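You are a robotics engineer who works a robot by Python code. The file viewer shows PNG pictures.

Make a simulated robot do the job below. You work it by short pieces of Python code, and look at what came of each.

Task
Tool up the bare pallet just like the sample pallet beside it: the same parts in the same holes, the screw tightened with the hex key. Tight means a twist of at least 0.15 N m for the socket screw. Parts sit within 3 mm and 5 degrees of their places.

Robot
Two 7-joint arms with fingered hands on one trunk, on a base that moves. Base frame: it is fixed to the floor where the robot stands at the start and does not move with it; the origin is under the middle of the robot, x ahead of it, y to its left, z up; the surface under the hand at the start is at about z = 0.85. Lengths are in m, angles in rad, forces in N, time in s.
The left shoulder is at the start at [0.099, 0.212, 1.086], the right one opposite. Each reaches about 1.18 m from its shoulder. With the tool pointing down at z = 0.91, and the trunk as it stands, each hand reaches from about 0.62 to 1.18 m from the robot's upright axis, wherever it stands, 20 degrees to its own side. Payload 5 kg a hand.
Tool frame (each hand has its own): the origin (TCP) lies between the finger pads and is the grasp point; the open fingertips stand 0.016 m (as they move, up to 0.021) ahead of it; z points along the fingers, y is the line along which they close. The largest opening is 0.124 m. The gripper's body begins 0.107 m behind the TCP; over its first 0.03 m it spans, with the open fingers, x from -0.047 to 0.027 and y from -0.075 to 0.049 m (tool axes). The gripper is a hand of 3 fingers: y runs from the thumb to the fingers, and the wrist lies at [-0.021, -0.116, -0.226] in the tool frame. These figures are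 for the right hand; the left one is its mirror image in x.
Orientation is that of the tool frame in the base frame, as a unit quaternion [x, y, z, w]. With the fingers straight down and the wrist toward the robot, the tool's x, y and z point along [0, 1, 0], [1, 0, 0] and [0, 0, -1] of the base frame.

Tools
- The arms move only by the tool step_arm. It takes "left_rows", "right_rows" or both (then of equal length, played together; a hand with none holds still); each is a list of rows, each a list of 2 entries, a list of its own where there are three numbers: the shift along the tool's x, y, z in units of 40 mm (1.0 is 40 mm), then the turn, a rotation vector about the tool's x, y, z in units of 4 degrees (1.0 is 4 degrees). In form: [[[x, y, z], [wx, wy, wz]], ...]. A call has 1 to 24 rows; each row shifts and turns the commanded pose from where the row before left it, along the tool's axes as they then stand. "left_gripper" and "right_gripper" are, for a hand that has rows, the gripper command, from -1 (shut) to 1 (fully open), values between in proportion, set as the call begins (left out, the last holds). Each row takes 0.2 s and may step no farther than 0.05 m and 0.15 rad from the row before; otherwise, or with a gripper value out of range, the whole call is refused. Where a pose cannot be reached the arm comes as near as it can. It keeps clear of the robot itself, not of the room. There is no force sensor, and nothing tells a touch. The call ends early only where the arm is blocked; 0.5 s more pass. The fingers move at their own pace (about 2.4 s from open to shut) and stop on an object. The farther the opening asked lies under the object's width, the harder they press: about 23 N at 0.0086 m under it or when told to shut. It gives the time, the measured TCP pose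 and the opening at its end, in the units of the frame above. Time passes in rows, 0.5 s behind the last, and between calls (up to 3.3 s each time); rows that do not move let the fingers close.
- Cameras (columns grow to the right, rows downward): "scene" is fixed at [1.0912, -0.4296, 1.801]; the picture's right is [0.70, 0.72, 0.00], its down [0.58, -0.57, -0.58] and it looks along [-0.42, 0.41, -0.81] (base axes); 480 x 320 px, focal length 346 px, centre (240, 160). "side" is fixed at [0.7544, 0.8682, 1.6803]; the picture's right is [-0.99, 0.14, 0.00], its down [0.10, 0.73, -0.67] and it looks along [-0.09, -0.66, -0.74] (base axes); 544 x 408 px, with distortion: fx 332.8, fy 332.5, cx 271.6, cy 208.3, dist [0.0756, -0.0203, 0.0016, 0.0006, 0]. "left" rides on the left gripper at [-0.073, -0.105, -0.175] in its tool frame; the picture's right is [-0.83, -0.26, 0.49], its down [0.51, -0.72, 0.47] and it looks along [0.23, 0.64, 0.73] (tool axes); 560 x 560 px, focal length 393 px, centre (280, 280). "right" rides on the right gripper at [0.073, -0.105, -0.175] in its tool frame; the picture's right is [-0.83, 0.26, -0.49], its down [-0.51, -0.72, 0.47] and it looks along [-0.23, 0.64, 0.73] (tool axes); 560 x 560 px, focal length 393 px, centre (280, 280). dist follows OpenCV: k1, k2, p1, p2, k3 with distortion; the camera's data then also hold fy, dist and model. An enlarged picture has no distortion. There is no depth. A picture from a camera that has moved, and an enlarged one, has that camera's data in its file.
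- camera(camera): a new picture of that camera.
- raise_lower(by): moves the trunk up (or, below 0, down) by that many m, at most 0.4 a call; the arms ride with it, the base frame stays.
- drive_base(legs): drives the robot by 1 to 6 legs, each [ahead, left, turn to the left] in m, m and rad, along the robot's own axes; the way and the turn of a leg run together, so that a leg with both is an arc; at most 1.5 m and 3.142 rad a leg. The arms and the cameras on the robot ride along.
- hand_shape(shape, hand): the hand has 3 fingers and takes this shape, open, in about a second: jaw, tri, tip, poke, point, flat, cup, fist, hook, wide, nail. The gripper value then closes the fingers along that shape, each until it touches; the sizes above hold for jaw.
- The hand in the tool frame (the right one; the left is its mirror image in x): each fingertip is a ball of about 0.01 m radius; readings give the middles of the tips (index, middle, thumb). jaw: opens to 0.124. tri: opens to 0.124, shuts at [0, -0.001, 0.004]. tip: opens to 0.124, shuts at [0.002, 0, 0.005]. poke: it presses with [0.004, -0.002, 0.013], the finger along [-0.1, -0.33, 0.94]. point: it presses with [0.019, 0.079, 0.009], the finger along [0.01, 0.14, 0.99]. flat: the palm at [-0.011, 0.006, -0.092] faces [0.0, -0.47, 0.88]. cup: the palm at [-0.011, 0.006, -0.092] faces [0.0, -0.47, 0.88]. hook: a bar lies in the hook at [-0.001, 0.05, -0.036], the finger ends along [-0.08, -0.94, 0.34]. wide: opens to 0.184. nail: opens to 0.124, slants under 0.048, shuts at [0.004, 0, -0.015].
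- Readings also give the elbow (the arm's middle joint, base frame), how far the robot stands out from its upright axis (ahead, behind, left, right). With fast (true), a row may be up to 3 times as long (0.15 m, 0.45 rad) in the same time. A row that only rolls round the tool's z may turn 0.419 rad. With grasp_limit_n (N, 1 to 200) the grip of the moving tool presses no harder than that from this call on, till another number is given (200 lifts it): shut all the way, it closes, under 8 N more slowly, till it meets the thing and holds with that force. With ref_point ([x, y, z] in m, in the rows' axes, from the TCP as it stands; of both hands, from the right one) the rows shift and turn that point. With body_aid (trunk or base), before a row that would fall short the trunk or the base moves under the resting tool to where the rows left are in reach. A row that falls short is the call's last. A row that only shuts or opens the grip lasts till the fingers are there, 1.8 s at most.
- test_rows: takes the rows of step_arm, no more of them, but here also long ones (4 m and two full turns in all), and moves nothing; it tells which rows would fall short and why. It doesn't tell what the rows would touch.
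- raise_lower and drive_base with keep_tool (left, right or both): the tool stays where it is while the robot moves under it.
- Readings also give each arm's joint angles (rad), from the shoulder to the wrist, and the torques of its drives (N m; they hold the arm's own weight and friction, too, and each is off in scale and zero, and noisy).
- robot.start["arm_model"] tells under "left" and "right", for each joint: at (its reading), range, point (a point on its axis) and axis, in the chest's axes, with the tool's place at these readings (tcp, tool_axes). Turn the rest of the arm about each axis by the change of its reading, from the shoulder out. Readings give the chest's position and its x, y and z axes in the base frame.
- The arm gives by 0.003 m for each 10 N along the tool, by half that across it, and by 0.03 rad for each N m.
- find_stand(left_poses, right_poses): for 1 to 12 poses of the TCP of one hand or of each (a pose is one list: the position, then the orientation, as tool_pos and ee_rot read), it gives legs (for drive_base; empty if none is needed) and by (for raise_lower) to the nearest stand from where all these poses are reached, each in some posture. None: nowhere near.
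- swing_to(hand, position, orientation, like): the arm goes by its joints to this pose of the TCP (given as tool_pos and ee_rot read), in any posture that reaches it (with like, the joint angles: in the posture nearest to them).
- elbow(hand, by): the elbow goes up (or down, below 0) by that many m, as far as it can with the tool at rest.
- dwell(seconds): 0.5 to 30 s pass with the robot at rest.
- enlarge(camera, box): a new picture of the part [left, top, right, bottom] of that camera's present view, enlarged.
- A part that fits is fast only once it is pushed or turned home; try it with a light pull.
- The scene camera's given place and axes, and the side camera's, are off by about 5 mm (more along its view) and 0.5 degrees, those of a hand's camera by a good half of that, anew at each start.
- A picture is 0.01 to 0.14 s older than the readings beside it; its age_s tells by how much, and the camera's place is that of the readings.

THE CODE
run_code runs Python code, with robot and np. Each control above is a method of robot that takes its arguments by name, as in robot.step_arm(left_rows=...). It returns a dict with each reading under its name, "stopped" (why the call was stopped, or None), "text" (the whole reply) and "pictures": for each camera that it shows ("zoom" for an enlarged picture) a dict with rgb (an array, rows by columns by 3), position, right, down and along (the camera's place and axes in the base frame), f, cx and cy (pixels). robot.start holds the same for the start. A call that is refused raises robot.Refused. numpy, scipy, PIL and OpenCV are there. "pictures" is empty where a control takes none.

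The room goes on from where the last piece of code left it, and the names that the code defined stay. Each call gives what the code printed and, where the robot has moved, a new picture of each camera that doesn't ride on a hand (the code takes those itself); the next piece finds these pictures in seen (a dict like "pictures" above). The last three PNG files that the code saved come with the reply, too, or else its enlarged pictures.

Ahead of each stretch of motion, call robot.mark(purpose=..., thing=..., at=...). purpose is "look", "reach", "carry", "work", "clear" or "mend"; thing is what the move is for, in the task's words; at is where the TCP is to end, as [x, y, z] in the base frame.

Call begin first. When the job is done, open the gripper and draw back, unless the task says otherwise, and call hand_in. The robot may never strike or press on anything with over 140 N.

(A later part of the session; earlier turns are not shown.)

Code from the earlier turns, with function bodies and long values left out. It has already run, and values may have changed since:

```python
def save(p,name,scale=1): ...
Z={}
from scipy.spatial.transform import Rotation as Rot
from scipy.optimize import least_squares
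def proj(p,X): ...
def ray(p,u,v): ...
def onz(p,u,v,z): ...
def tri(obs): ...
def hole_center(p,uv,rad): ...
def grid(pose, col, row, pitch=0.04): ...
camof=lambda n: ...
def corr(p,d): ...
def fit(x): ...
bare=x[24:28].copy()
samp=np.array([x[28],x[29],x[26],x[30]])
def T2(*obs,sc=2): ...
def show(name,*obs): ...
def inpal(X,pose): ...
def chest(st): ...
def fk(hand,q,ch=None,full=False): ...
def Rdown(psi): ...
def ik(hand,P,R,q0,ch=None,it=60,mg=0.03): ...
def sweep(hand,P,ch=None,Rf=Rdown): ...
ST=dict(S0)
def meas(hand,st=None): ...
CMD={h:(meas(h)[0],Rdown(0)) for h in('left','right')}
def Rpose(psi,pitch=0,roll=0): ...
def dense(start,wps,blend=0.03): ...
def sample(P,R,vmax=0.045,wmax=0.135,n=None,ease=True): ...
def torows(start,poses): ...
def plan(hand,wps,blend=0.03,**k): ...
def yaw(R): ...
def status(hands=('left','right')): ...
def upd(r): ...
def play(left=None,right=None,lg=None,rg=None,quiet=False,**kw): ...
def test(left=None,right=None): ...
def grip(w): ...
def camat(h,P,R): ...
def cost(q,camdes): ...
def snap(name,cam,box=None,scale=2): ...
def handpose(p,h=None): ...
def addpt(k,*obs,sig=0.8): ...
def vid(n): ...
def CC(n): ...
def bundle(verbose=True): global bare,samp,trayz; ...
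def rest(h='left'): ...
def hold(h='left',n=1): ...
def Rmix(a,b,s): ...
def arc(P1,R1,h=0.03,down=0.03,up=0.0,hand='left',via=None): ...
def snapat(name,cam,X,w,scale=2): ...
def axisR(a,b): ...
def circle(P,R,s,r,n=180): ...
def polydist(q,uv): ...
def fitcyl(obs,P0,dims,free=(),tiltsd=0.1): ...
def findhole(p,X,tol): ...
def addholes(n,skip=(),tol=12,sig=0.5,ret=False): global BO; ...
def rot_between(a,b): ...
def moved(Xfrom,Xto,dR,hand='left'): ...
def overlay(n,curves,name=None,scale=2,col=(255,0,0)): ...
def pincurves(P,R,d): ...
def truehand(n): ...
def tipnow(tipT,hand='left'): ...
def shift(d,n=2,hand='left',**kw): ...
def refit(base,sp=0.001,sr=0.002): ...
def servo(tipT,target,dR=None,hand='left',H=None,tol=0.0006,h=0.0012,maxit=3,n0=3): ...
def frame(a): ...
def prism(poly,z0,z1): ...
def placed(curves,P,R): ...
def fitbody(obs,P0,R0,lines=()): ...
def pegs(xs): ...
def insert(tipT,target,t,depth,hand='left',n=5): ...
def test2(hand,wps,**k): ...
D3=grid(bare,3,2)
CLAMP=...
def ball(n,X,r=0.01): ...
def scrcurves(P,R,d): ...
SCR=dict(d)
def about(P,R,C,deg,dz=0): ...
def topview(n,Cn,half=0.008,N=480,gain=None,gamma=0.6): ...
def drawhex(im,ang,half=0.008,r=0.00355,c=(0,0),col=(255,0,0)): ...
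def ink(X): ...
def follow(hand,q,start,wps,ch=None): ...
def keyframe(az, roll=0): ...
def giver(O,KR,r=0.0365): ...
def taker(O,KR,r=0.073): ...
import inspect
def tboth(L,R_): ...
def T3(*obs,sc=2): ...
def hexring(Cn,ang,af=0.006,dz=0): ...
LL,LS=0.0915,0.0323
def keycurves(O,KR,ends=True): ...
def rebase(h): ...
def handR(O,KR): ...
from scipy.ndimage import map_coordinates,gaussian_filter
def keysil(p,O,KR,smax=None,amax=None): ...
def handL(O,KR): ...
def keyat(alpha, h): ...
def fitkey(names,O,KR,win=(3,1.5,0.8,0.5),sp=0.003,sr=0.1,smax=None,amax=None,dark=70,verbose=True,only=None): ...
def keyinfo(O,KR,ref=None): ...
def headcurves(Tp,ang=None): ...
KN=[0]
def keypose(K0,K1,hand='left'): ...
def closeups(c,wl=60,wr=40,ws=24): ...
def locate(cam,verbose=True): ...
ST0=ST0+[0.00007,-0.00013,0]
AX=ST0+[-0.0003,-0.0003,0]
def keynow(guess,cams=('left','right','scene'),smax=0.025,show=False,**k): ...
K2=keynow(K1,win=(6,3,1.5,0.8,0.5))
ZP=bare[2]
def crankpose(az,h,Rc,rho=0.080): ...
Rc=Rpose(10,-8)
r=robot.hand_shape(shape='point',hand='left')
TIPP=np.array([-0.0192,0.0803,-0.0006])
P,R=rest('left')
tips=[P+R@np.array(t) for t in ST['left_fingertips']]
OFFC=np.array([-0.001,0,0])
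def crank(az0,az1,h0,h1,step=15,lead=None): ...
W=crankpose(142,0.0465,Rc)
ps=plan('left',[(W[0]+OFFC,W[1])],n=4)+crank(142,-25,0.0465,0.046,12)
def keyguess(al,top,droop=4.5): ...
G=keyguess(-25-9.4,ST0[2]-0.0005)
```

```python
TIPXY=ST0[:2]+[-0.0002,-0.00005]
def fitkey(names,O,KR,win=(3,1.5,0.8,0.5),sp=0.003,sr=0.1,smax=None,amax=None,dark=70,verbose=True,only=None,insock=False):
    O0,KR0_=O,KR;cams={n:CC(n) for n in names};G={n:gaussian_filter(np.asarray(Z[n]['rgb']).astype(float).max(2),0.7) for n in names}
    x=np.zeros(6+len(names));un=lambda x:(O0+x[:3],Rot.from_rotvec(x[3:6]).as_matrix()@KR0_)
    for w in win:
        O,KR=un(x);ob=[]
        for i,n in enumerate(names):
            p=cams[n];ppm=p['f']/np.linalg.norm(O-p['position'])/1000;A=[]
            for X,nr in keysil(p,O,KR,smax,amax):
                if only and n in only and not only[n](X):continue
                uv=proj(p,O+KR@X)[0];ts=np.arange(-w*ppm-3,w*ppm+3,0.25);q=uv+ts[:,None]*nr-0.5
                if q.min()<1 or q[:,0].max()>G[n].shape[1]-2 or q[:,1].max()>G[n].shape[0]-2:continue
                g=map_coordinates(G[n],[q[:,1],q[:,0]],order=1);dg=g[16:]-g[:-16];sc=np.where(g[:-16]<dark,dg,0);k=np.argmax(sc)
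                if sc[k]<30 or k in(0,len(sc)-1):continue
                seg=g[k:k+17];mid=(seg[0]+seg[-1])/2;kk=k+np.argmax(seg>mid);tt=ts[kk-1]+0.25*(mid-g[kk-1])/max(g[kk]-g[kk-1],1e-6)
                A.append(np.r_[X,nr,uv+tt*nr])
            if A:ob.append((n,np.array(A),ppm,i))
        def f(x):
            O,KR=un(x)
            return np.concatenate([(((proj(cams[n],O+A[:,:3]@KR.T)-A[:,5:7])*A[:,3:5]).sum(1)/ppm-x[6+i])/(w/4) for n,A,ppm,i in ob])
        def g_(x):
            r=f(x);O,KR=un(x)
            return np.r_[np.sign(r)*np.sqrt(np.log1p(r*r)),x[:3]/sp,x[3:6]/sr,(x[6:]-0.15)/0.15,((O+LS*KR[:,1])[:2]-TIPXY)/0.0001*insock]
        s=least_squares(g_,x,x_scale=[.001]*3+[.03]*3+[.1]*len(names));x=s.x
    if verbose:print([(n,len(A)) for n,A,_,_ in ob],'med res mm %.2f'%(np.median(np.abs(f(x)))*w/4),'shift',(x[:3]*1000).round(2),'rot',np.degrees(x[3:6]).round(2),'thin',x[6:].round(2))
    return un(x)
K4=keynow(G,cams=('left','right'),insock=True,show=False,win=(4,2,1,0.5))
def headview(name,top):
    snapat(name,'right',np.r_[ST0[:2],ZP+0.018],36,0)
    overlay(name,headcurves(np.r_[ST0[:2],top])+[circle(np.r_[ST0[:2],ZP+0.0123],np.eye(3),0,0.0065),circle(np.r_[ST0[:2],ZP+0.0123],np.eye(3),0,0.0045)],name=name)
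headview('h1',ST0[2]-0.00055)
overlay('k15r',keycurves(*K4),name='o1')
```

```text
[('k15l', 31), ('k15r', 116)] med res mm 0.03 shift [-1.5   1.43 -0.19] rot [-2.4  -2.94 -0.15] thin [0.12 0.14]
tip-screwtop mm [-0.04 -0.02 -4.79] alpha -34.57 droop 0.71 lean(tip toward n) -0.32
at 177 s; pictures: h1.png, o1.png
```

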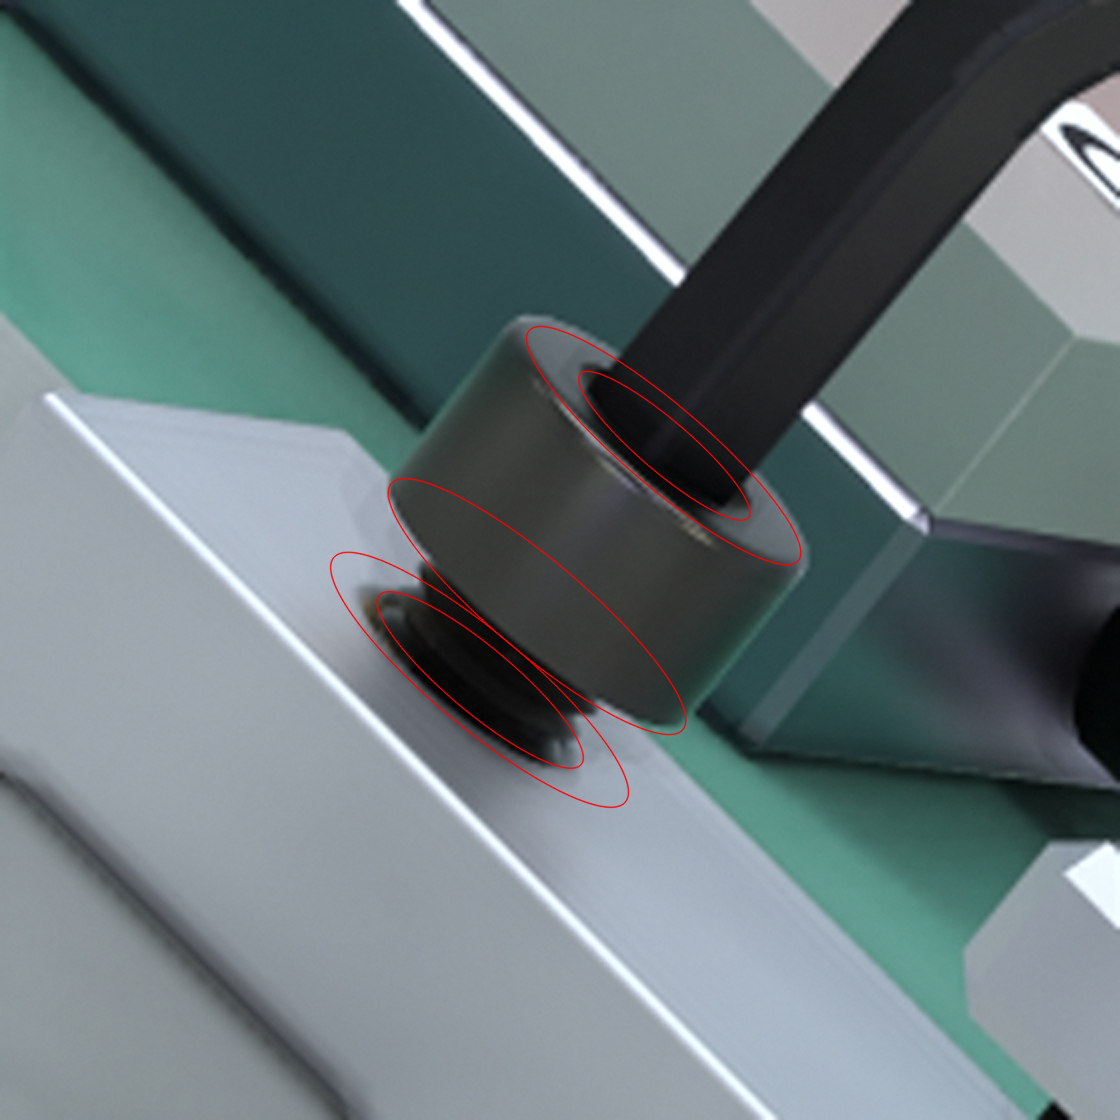

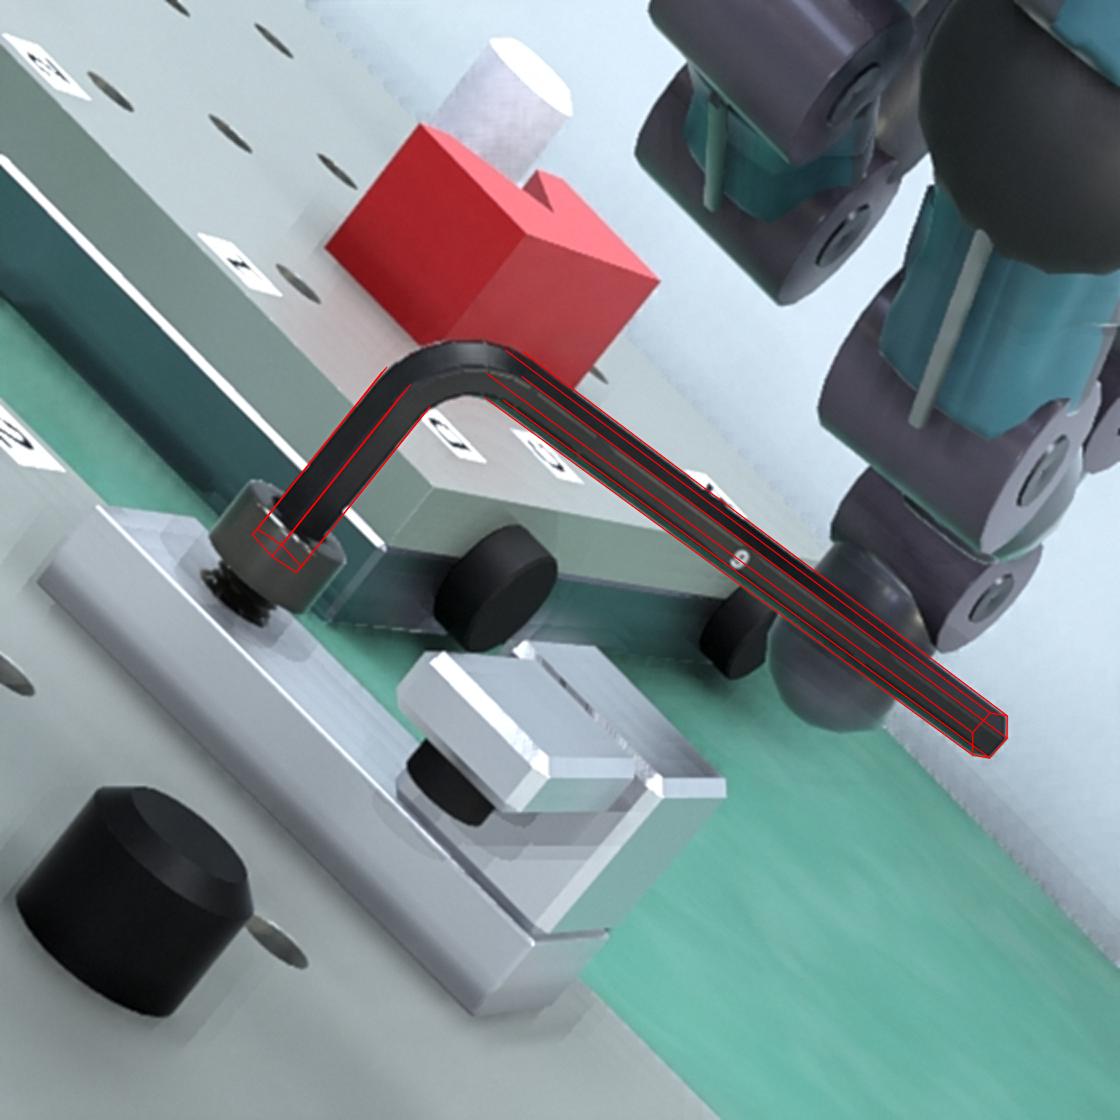

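```python
OFFC=np.array([0.0,-0.0005,0])
ps=crank(-25,-385,0.0475,0.047,17);print(len(ps))
robot.mark(purpose='work',thing='socket screw',at=ps[-1][0].tolist())
play(left=ps)
G=keyguess(-34.4,ST0[2]-0.0018,2)
K5=keynow(G,cams=('left','right'),insock=True,win=(5,3,2,1,0.5))
headview('h2',ST0[2]-0.0018)
overlay('k%dr'%KN[0],keycurves(*K5),name='o1')
```

```text
24
left [ 0.8669 -0.2825  0.9353] psi 10.1 err mm [1.3 1.  0.4] deg [-0.36  0.19  0.19] grip 0.1194
   tips [[-19.1, 76.9, 0.8], [14.7, -9.1, -69.7], [-23.0, 37.0, -31.3]] q [2.328, -0.14, -1.555, 0.995, 1.19, -1.503, 1.319]
[('k16l', 32), ('k16r', 119)] med res mm 0.03 shift [-0.46  0.89 -0.28] rot [-1.46 -1.07 -0.56] thin [0.12 0.15]
tip-screwtop mm [-0.05 -0.03 -6.1 ] alpha -34.97 droop 0.29 lean(tip toward n) -0.60
at 182 s; pictures: scene, side, h2.png, o1.png
```

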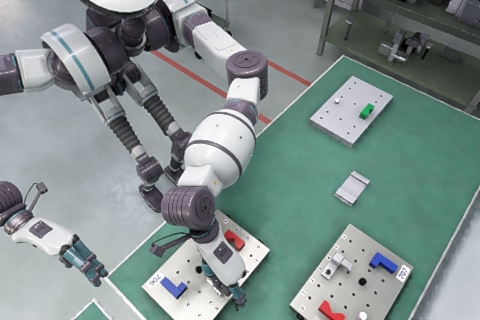

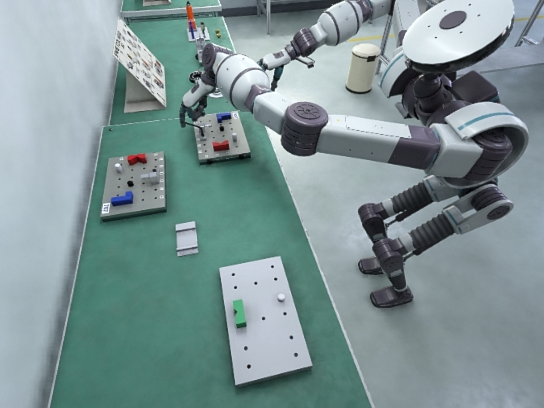

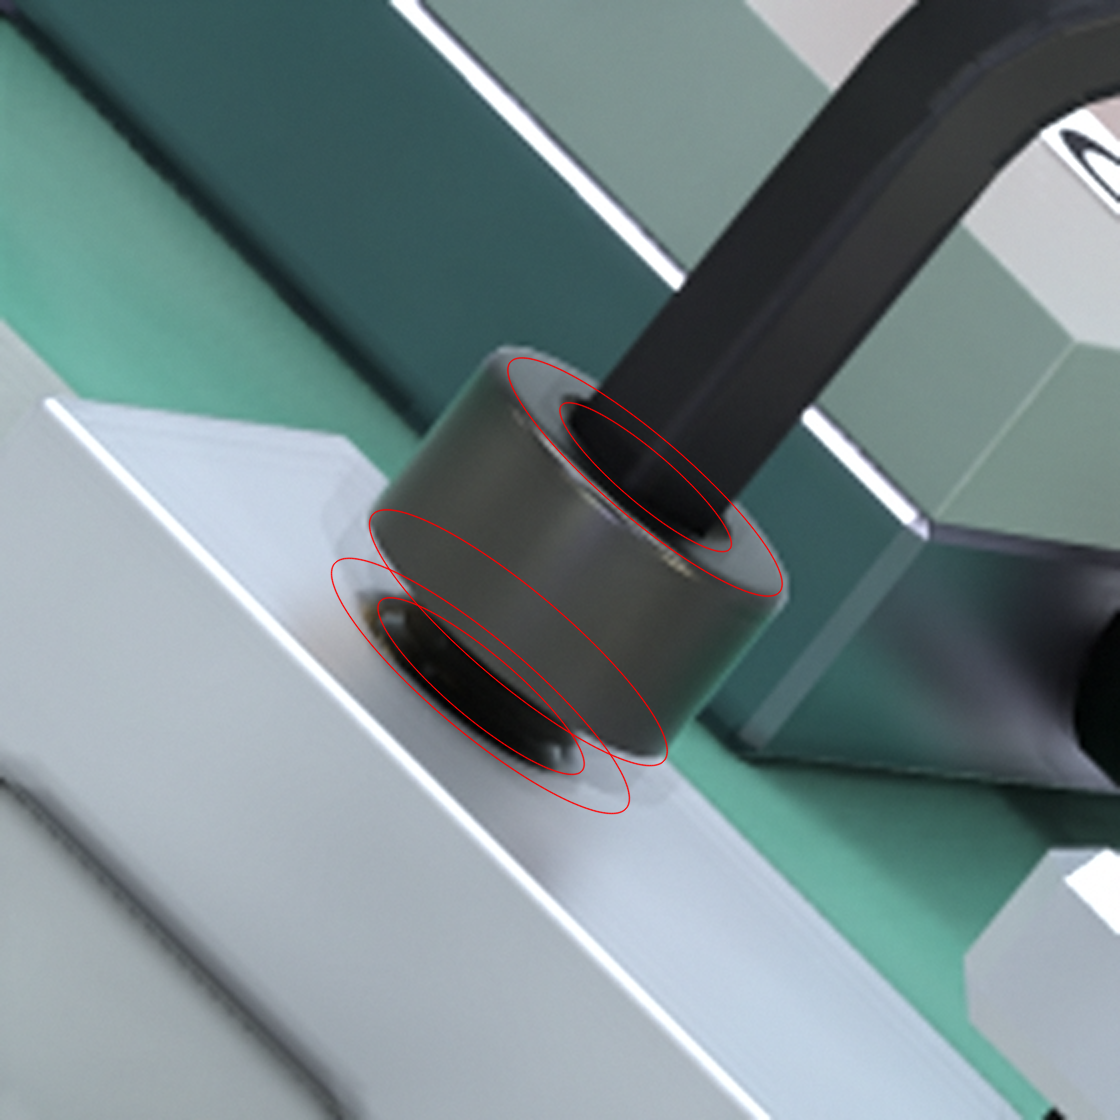

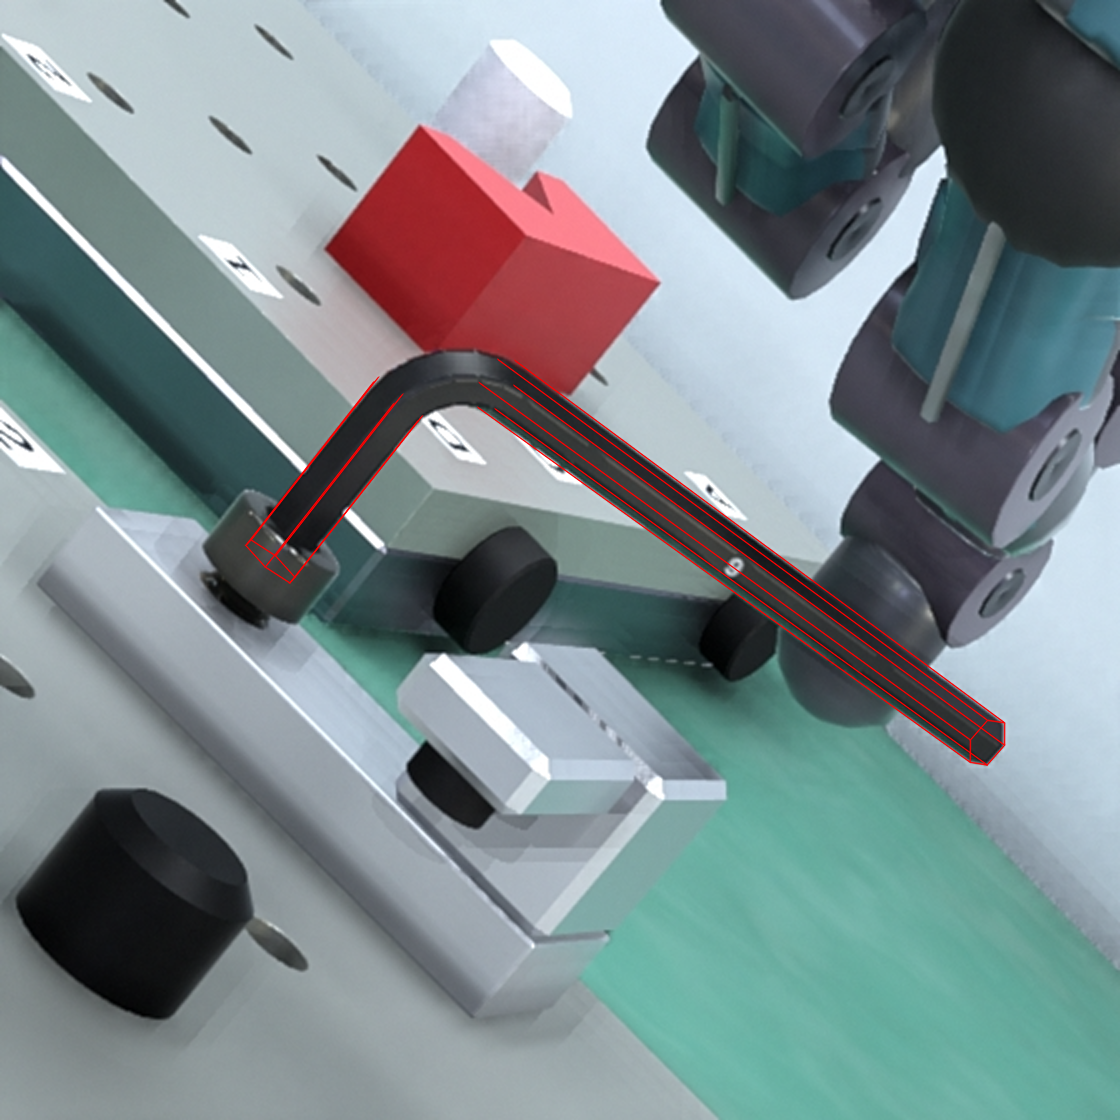

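```python
ps=crank(-25,-290,0.047,0.0463,17)
ps2=crank(-290,-560,0.0463,0.0455,17)
robot.mark(purpose='work',thing='socket screw',at=ps2[-1][0].tolist())
r=play(left=ps,quiet=True)
Kt=keynow(keyguess(70-9.5,ST0[2]-0.0027,1),cams=('right','scene'),insock=True,win=(5,3,2,1,0.5))
tip=Kt[0]+LS*Kt[1][:,1]
if not r.get('stopped') and abs((tip-ST0)[2]+0.007)<0.001:
    play(left=ps2)
    K6=keynow(keyguess(160-9.5,ST0[2]-0.00366,1),insock=True,win=(5,3,2,1,0.5))
    headview('h3',ST0[2]-0.00366)
    overlay('k%dr'%KN[0],keycurves(*K6),name='o1')
```

```text
[('k17r', 116), ('k17s', 110)] med res mm 0.03 shift [-0.15 -0.39 -0.16] rot [ 0.97 -0.28  2.49] thin [0.17 0.11]
tip-screwtop mm [-0.18  0.05 -6.87] alpha 62.99 droop 0.01 lean(tip toward n) 0.21
left [ 0.7192 -0.2234  0.9345] psi 10.1 err mm [ 1.3 -1.1  1.1] deg [-0.52  0.18  0.2 ] grip 0.0
   tips [[-19.1, 76.9, 0.8], [14.7, -9.1, -69.7], [-23.0, 37.0, -31.3]] q [2.339, 0.099, -1.546, 1.611, 1.208, -1.653, 1.667]
[('k18l', 86), ('k18r', 80), ('k18s', 111)] med res mm 0.04 shift [ 0.56  0.11 -0.21] rot [-0.14  0.91  2.41] thin [0.19 0.21 0.1 ]
tip-screwtop mm [-0.14 -0.07 -7.87] alpha 152.91 droop 0.27 lean(tip toward n) 0.56
at 190 s; pictures: scene, side, h3.png, o1.png
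```

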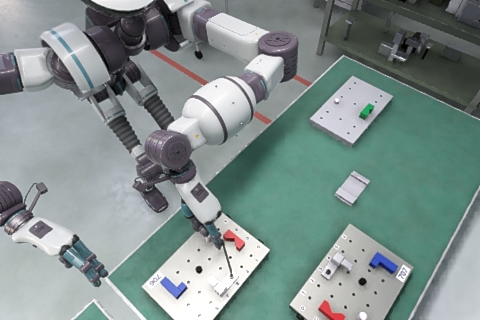

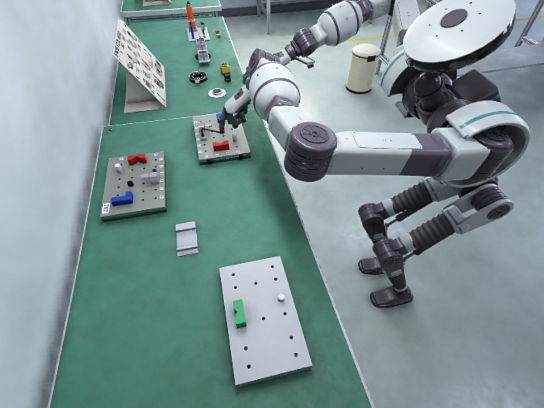

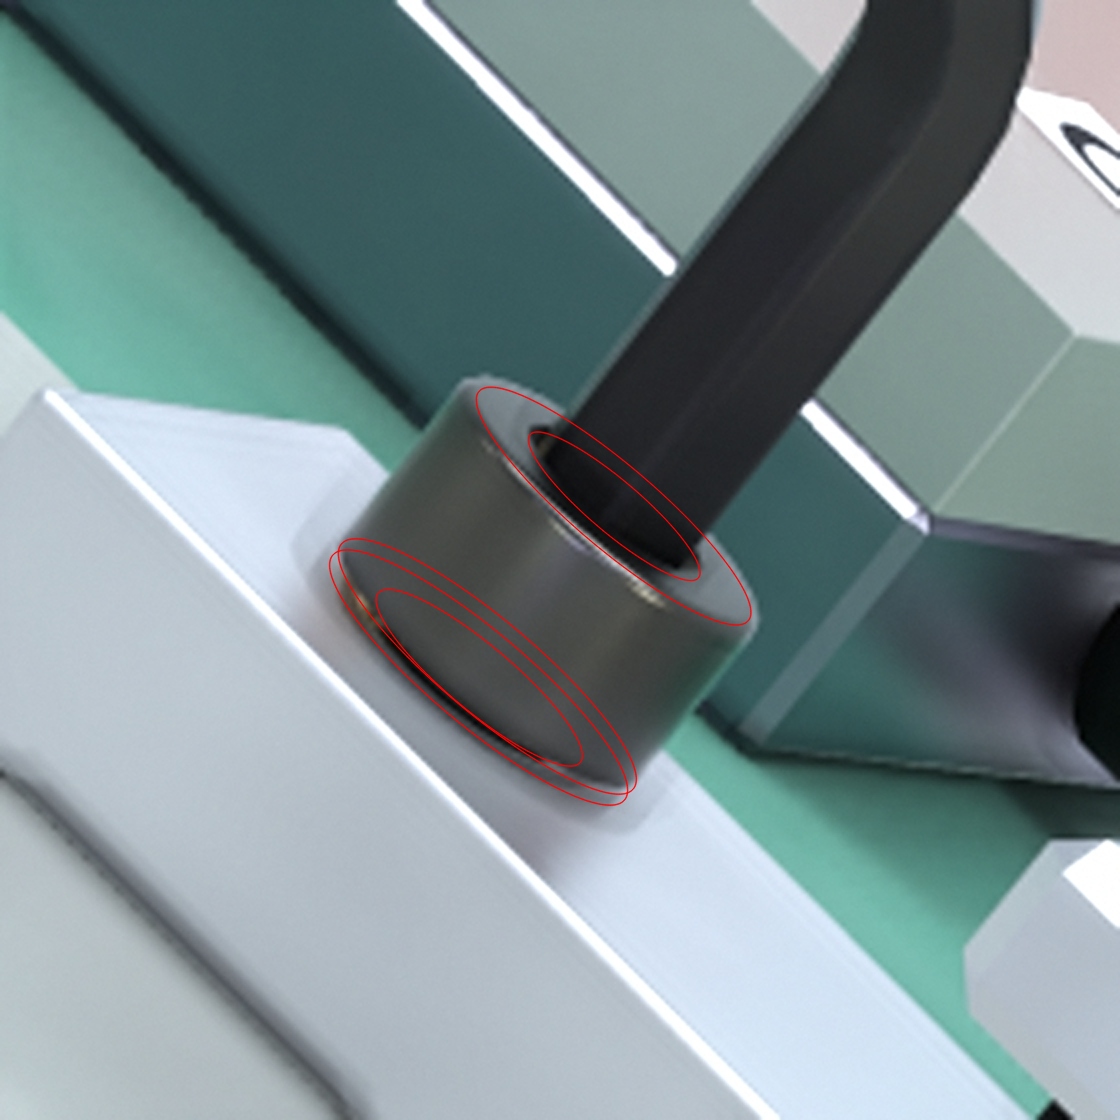

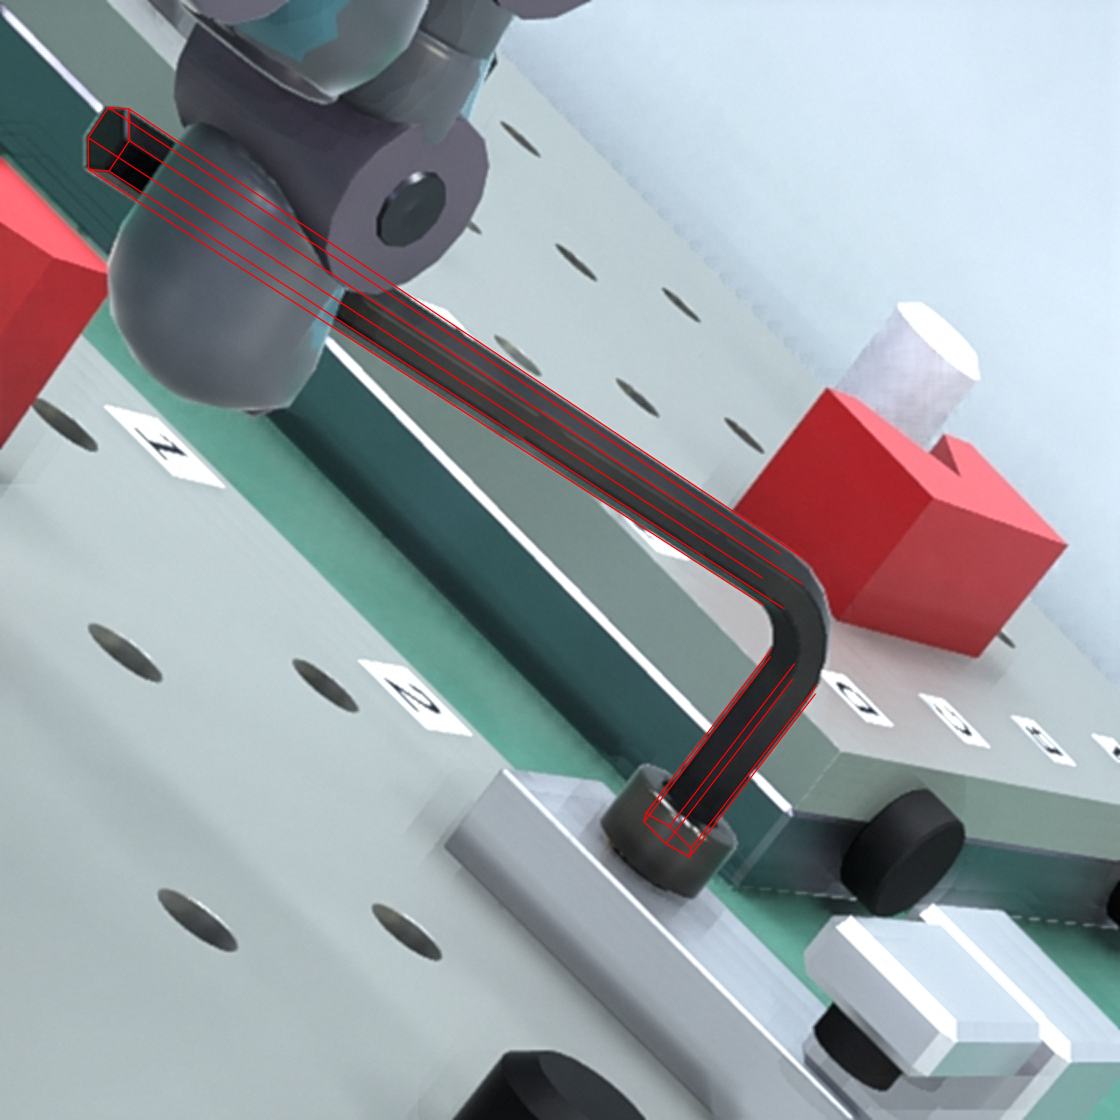

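```python
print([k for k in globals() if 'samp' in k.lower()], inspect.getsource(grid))
print(SCR if not callable(SCR) else '')
print([ (np.array(c)*1000).round(1).tolist() for c in CLAMP if len(c)<8][:8])
```

```text
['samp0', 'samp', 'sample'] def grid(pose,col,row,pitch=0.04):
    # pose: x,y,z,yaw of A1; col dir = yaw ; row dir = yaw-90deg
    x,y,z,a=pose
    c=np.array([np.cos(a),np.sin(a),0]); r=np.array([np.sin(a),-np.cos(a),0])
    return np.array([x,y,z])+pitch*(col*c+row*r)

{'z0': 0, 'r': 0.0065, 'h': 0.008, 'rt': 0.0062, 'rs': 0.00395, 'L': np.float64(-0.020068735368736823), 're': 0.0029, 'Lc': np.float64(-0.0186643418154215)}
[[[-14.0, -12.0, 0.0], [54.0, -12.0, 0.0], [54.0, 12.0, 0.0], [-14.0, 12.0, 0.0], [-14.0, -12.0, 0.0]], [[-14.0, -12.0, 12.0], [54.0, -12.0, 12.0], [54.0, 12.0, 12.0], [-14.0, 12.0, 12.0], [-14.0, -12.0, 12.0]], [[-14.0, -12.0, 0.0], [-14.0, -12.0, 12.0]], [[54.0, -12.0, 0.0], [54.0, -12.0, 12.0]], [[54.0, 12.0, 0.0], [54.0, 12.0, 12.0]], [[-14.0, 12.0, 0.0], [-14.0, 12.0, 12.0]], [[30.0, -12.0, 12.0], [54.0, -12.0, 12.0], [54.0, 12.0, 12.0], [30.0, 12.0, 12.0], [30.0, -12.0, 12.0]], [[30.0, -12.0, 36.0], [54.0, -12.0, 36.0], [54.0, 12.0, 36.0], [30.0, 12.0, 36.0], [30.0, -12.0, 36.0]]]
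at 190 s; pictures: none, as the robot has not moved
```

```python
SD3=grid(samp,3,2);print(samp,SD3)
Rs=frame(np.degrees(samp[3])-90);Rb_=frame(np.degrees(bare[3])-90)
def clampcv(X,R):return [X+np.array(c)@R.T for c in CLAMP[:8]]
snapat('m0','right',SD3+[0,0,0.014],30,0);overlay('m0',clampcv(SD3,Rs)+headcurves(SD3+[0,0,0.02]),name='o1')
snapat('m1','right',D3+[0,0,0.014],44,0);overlay('m1',clampcv(D3,Rb_)+headcurves(D3+[0,0,0.02]),name='o2')
snapat('m2','left',D3+[0,0,0.014],70,0);overlay('m2',clampcv(D3,Rb_)+headcurves(D3+[0,0,0.02]),name='o3')
```

```text
[ 1.1679 -0.1353  0.8773  3.2292] [ 1.0414 -0.0661  0.8773]
at 190 s; pictures: o1.png, o2.png, o3.png
```

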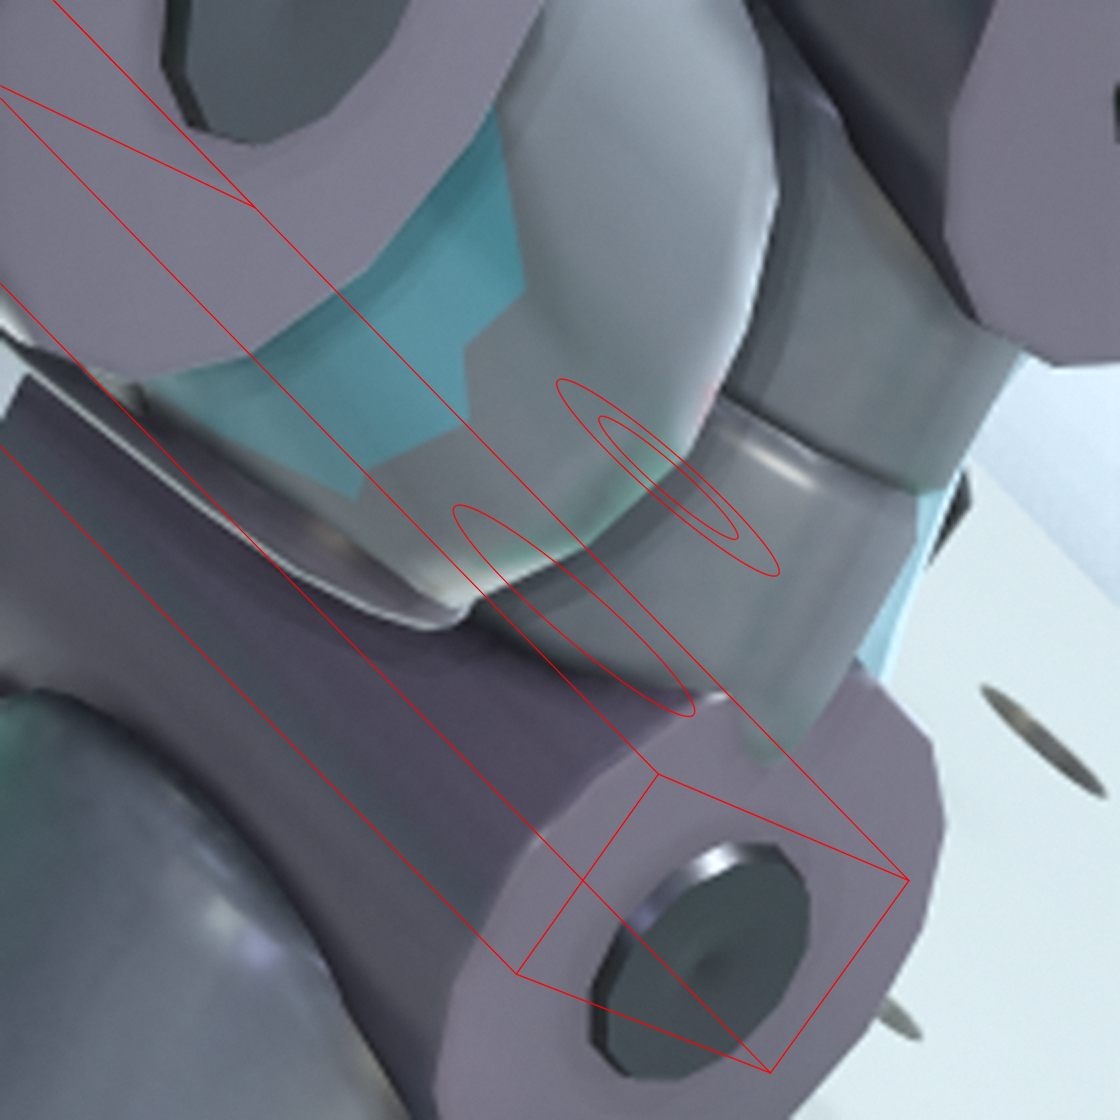

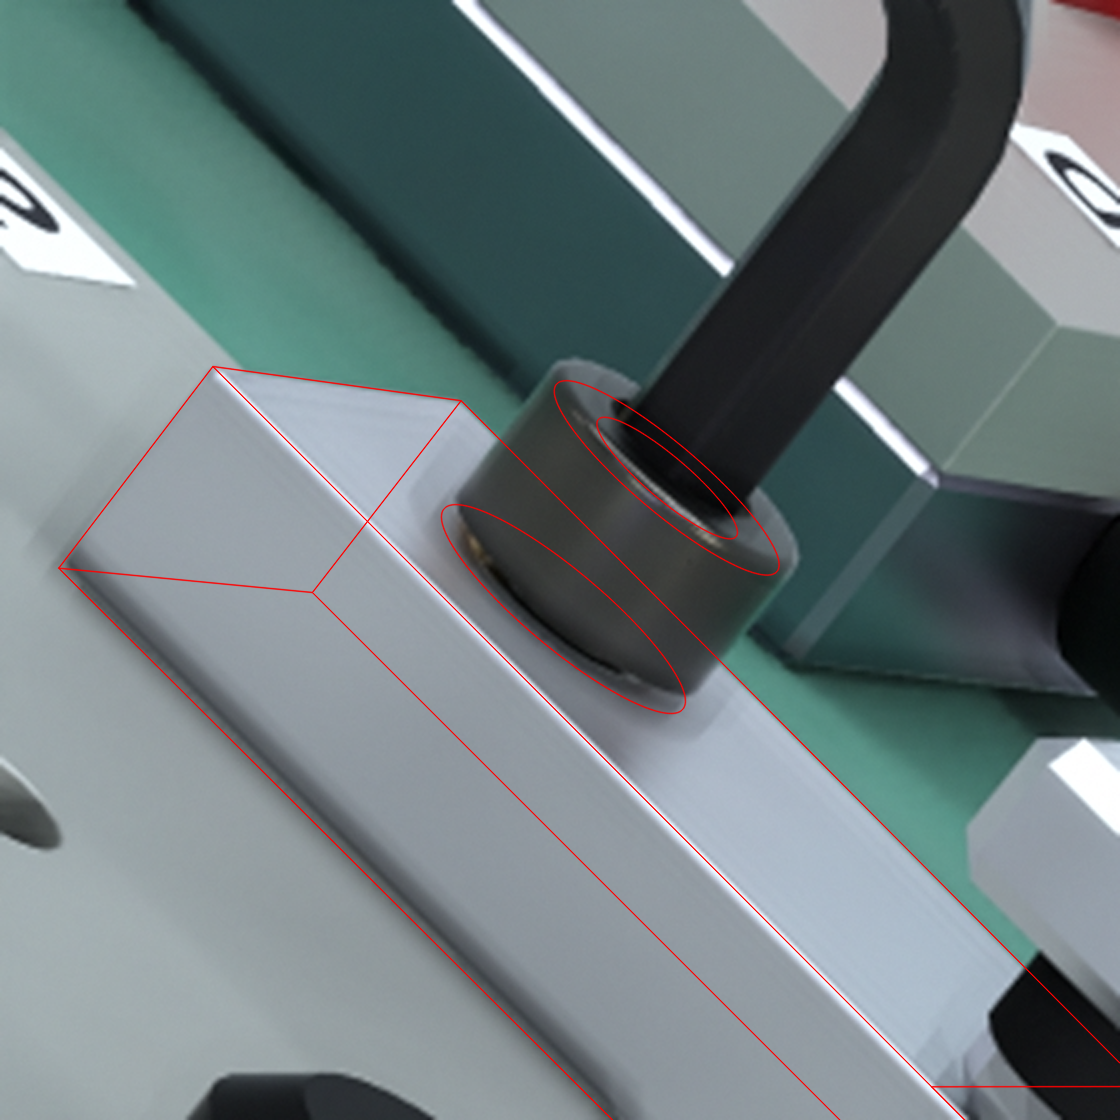

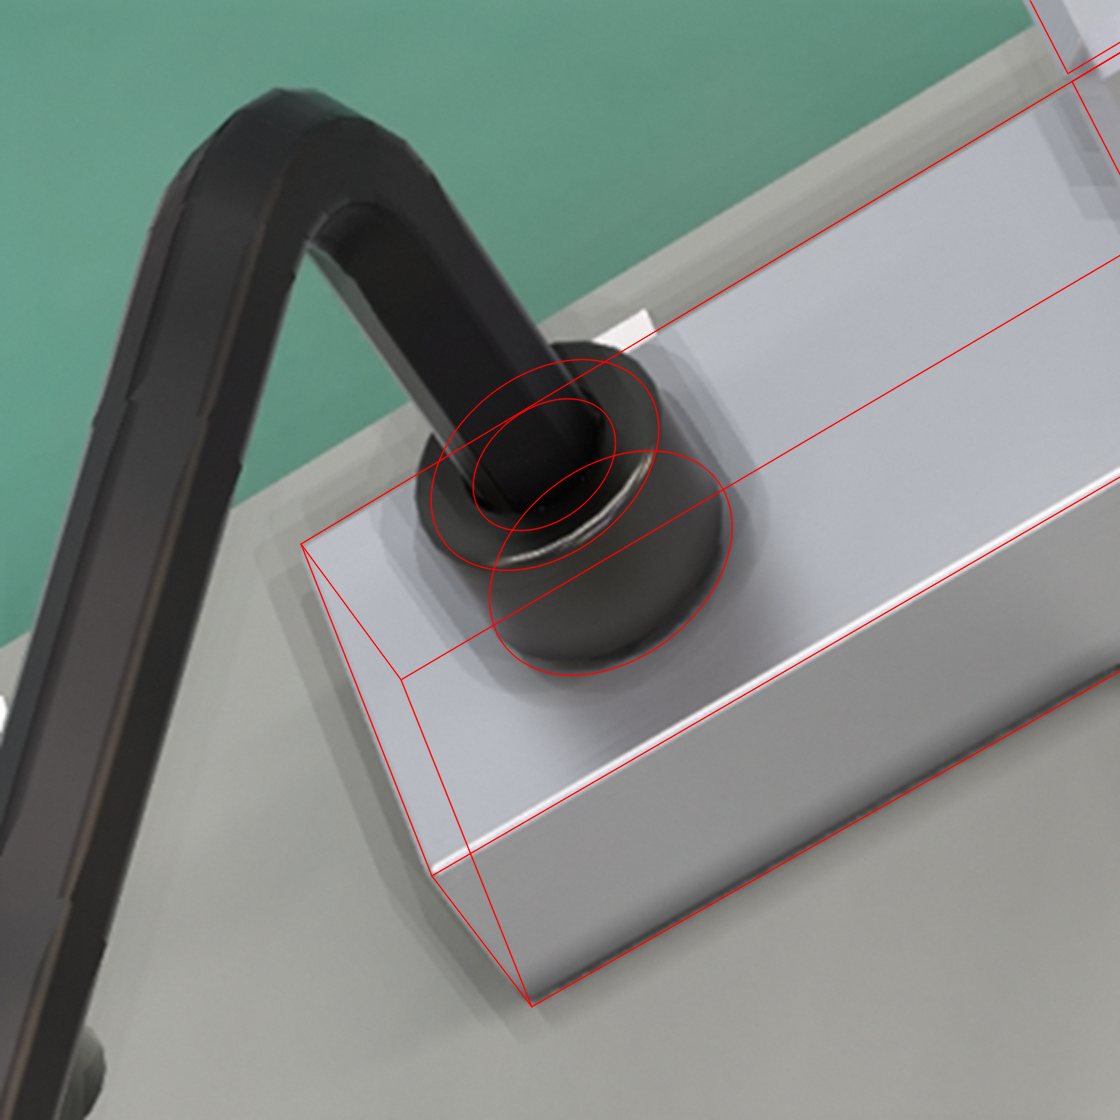

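```python
ps=crank(160,24,0.0455,0.045,17)
robot.mark(purpose='work',thing='socket screw',at=ps[-1][0].tolist())
r=play(left=ps)
K7=keynow(keyguess(15.5,ST0[2]-0.00414,0.5),insock=True,win=(5,3,2,1,0.5),show=True)
```

```text
left [ 0.8679 -0.2161  0.9324] psi 10.2 err mm [ 1.7  1.  -0.5] deg [-0.29  0.28  0.18] grip 0.119
   tips [[-19.1, 76.9, 0.8], [14.7, -9.1, -69.7], [-23.0, 37.0, -31.3]] q [2.328, 0.01, -1.56, 1.168, 1.194, -1.51, 1.34]
[('k19l', 119), ('k19r', 20), ('k19s', 104)] med res mm 0.04 shift [ 0.12 -0.27  1.22] rot [1.16 0.42 1.28] thin [0.15 0.22 0.1 ]
tip-screwtop mm [-0.32  0.28 -6.91] alpha 16.79 droop 0.58 lean(tip toward n) 1.24
at 192 s; pictures: scene, side, ol.png, or.png, os.png
```

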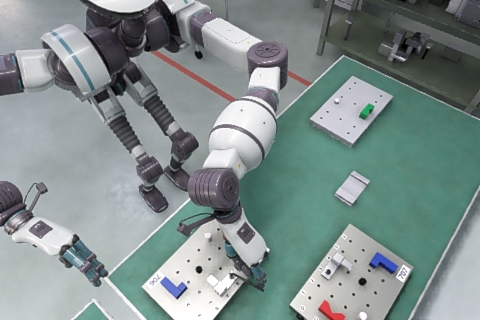

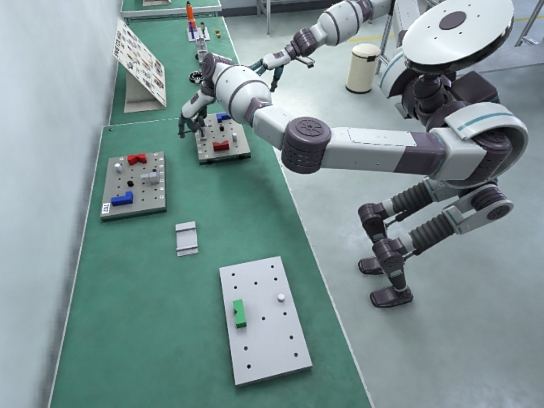

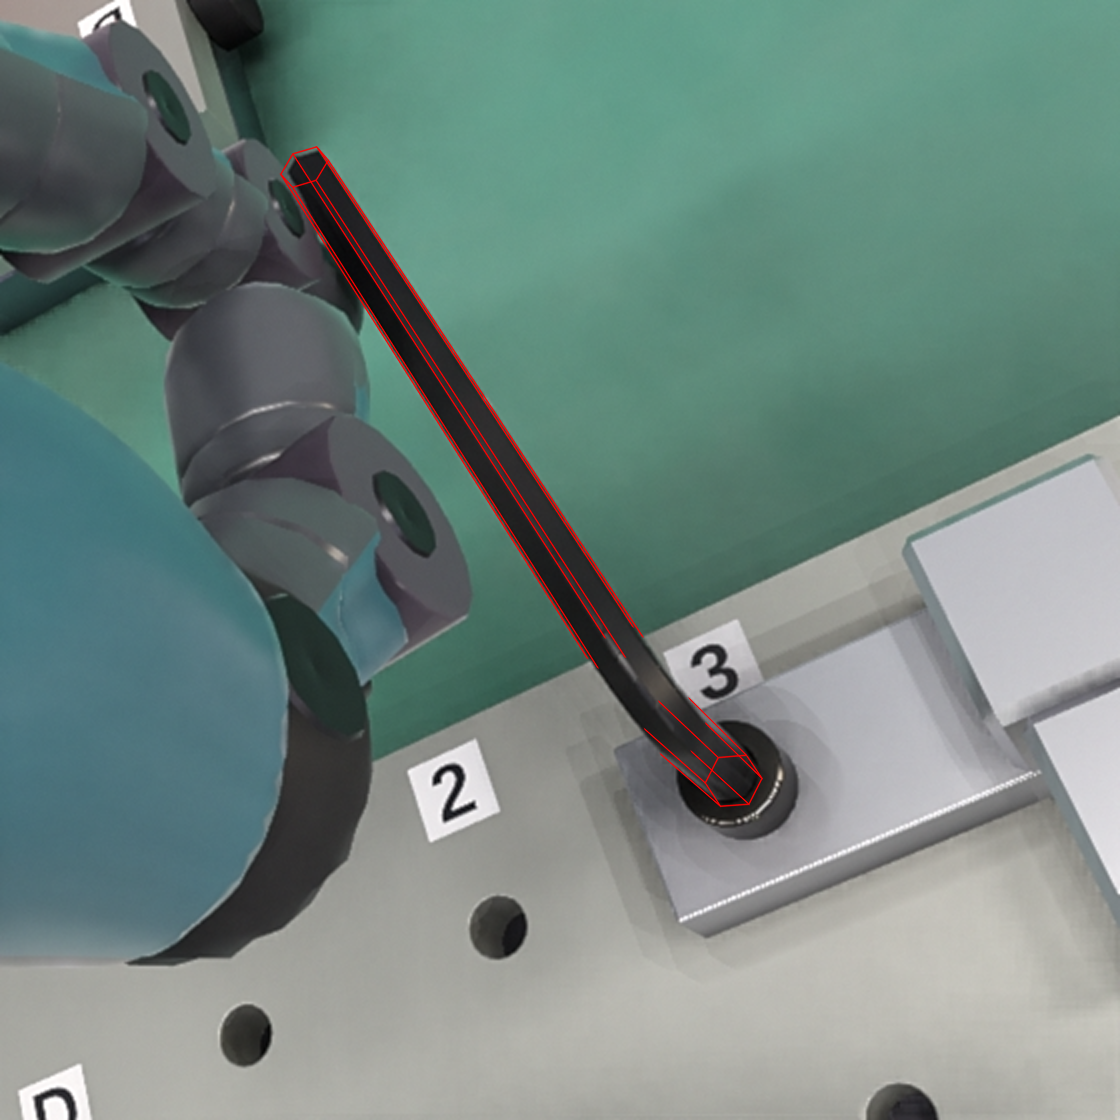

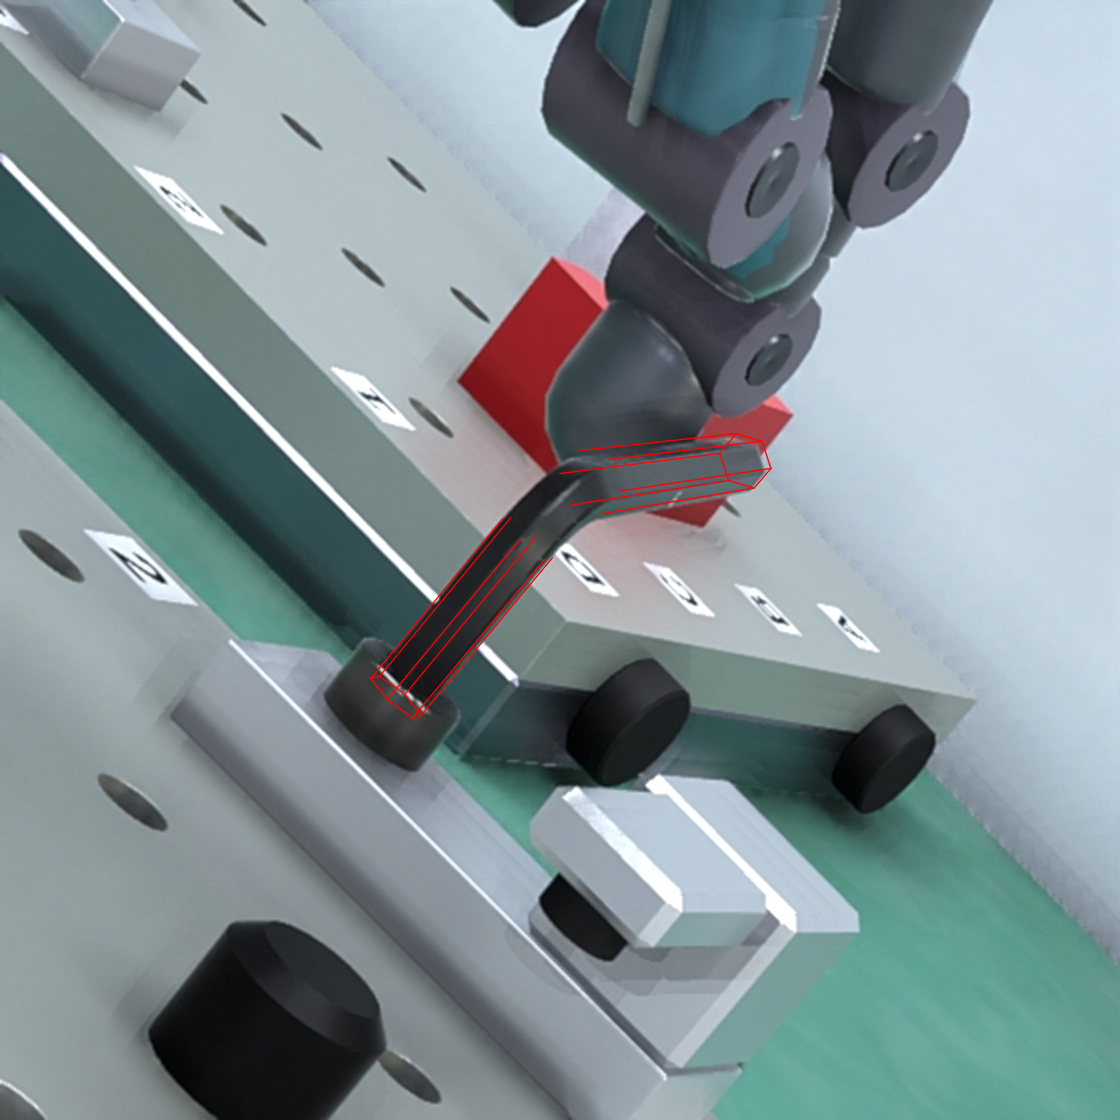

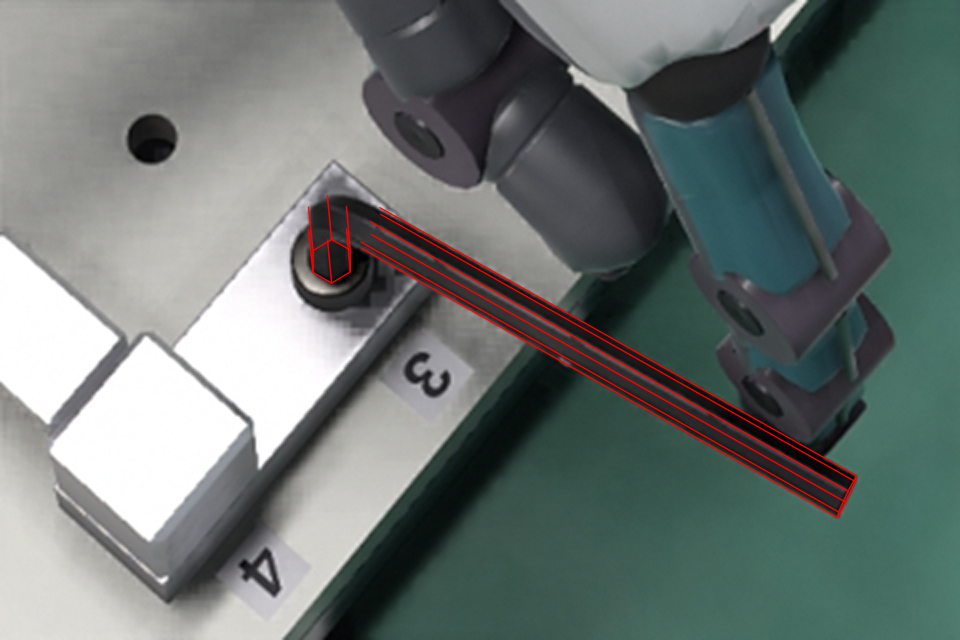

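```python
P,R=CMD['left'];Kg=keyguess(17,ST0[2]-0.0042,3)
t=taker(*Kg,0.072);W=(t[0]+[0,0,0.045],t[1])
back=frame(17)@[0,0.007,0]
ps=plan('left',[(P+back+[0,0,0.003],R),(P+back+[0.005,0,0.04],Rmix(R,W[1],.08)),W],blend=0.006,n=16)
r=robot.test_rows(left_rows=torows(CMD['left'],ps+[t]));print(r['text'].split('\n')[0])
print(max(Rot.from_matrix(a[1].T@b[1]).magnitude() for a,b in zip(ps[1:],ps[:-1])))
print([np.round((p+R_@TIPP-[0,0,ZP]),3).tolist() for p,R_ in ps[:8]])
if r['text'].startswith('every'):
    robot.mark(purpose='reach',thing='hex key',at=t[0].tolist())
    play(left=ps)
    r=robot.hand_shape(shape='jaw',hand='left');upd(r)
    K8=keynow(Kg,insock=True,win=(5,3,2,1,0.5),show=True)
```

```text
every row is in reach
0.10494886480375944
[[0.947, -0.217, 0.054], [0.949, -0.223, 0.08], [0.953, -0.233, 0.086], [0.957, -0.243, 0.087], [0.959, -0.253, 0.088], [0.961, -0.262, 0.088], [0.962, -0.271, 0.089], [0.962, -0.279, 0.09]]
left [ 0.9457 -0.2318  0.9705] psi -72.8 err mm [ 0.2  0.7 -0.6] deg [-0.4   0.3   0.16] grip 0.119
   tips [[-19.1, 76.9, 0.8], [14.7, -9.1, -69.7], [-23.0, 37.0, -31.3]] q [2.269, -0.14, -1.337, 0.476, 1.847, -1.253, -0.677]
[('k20l', 132), ('k20r', 18), ('k20s', 45)] med res mm 0.03 shift [1.   0.69 0.17] rot [-0.6   2.09  3.66] thin [0.18 0.19 0.12]
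tip-screwtop mm [-0.33  0.11 -7.94] alpha 20.66 droop 5.17 lean(tip toward n) 0.10
at 197 s; pictures: scene, side, ol.png, or.png, os.png
```

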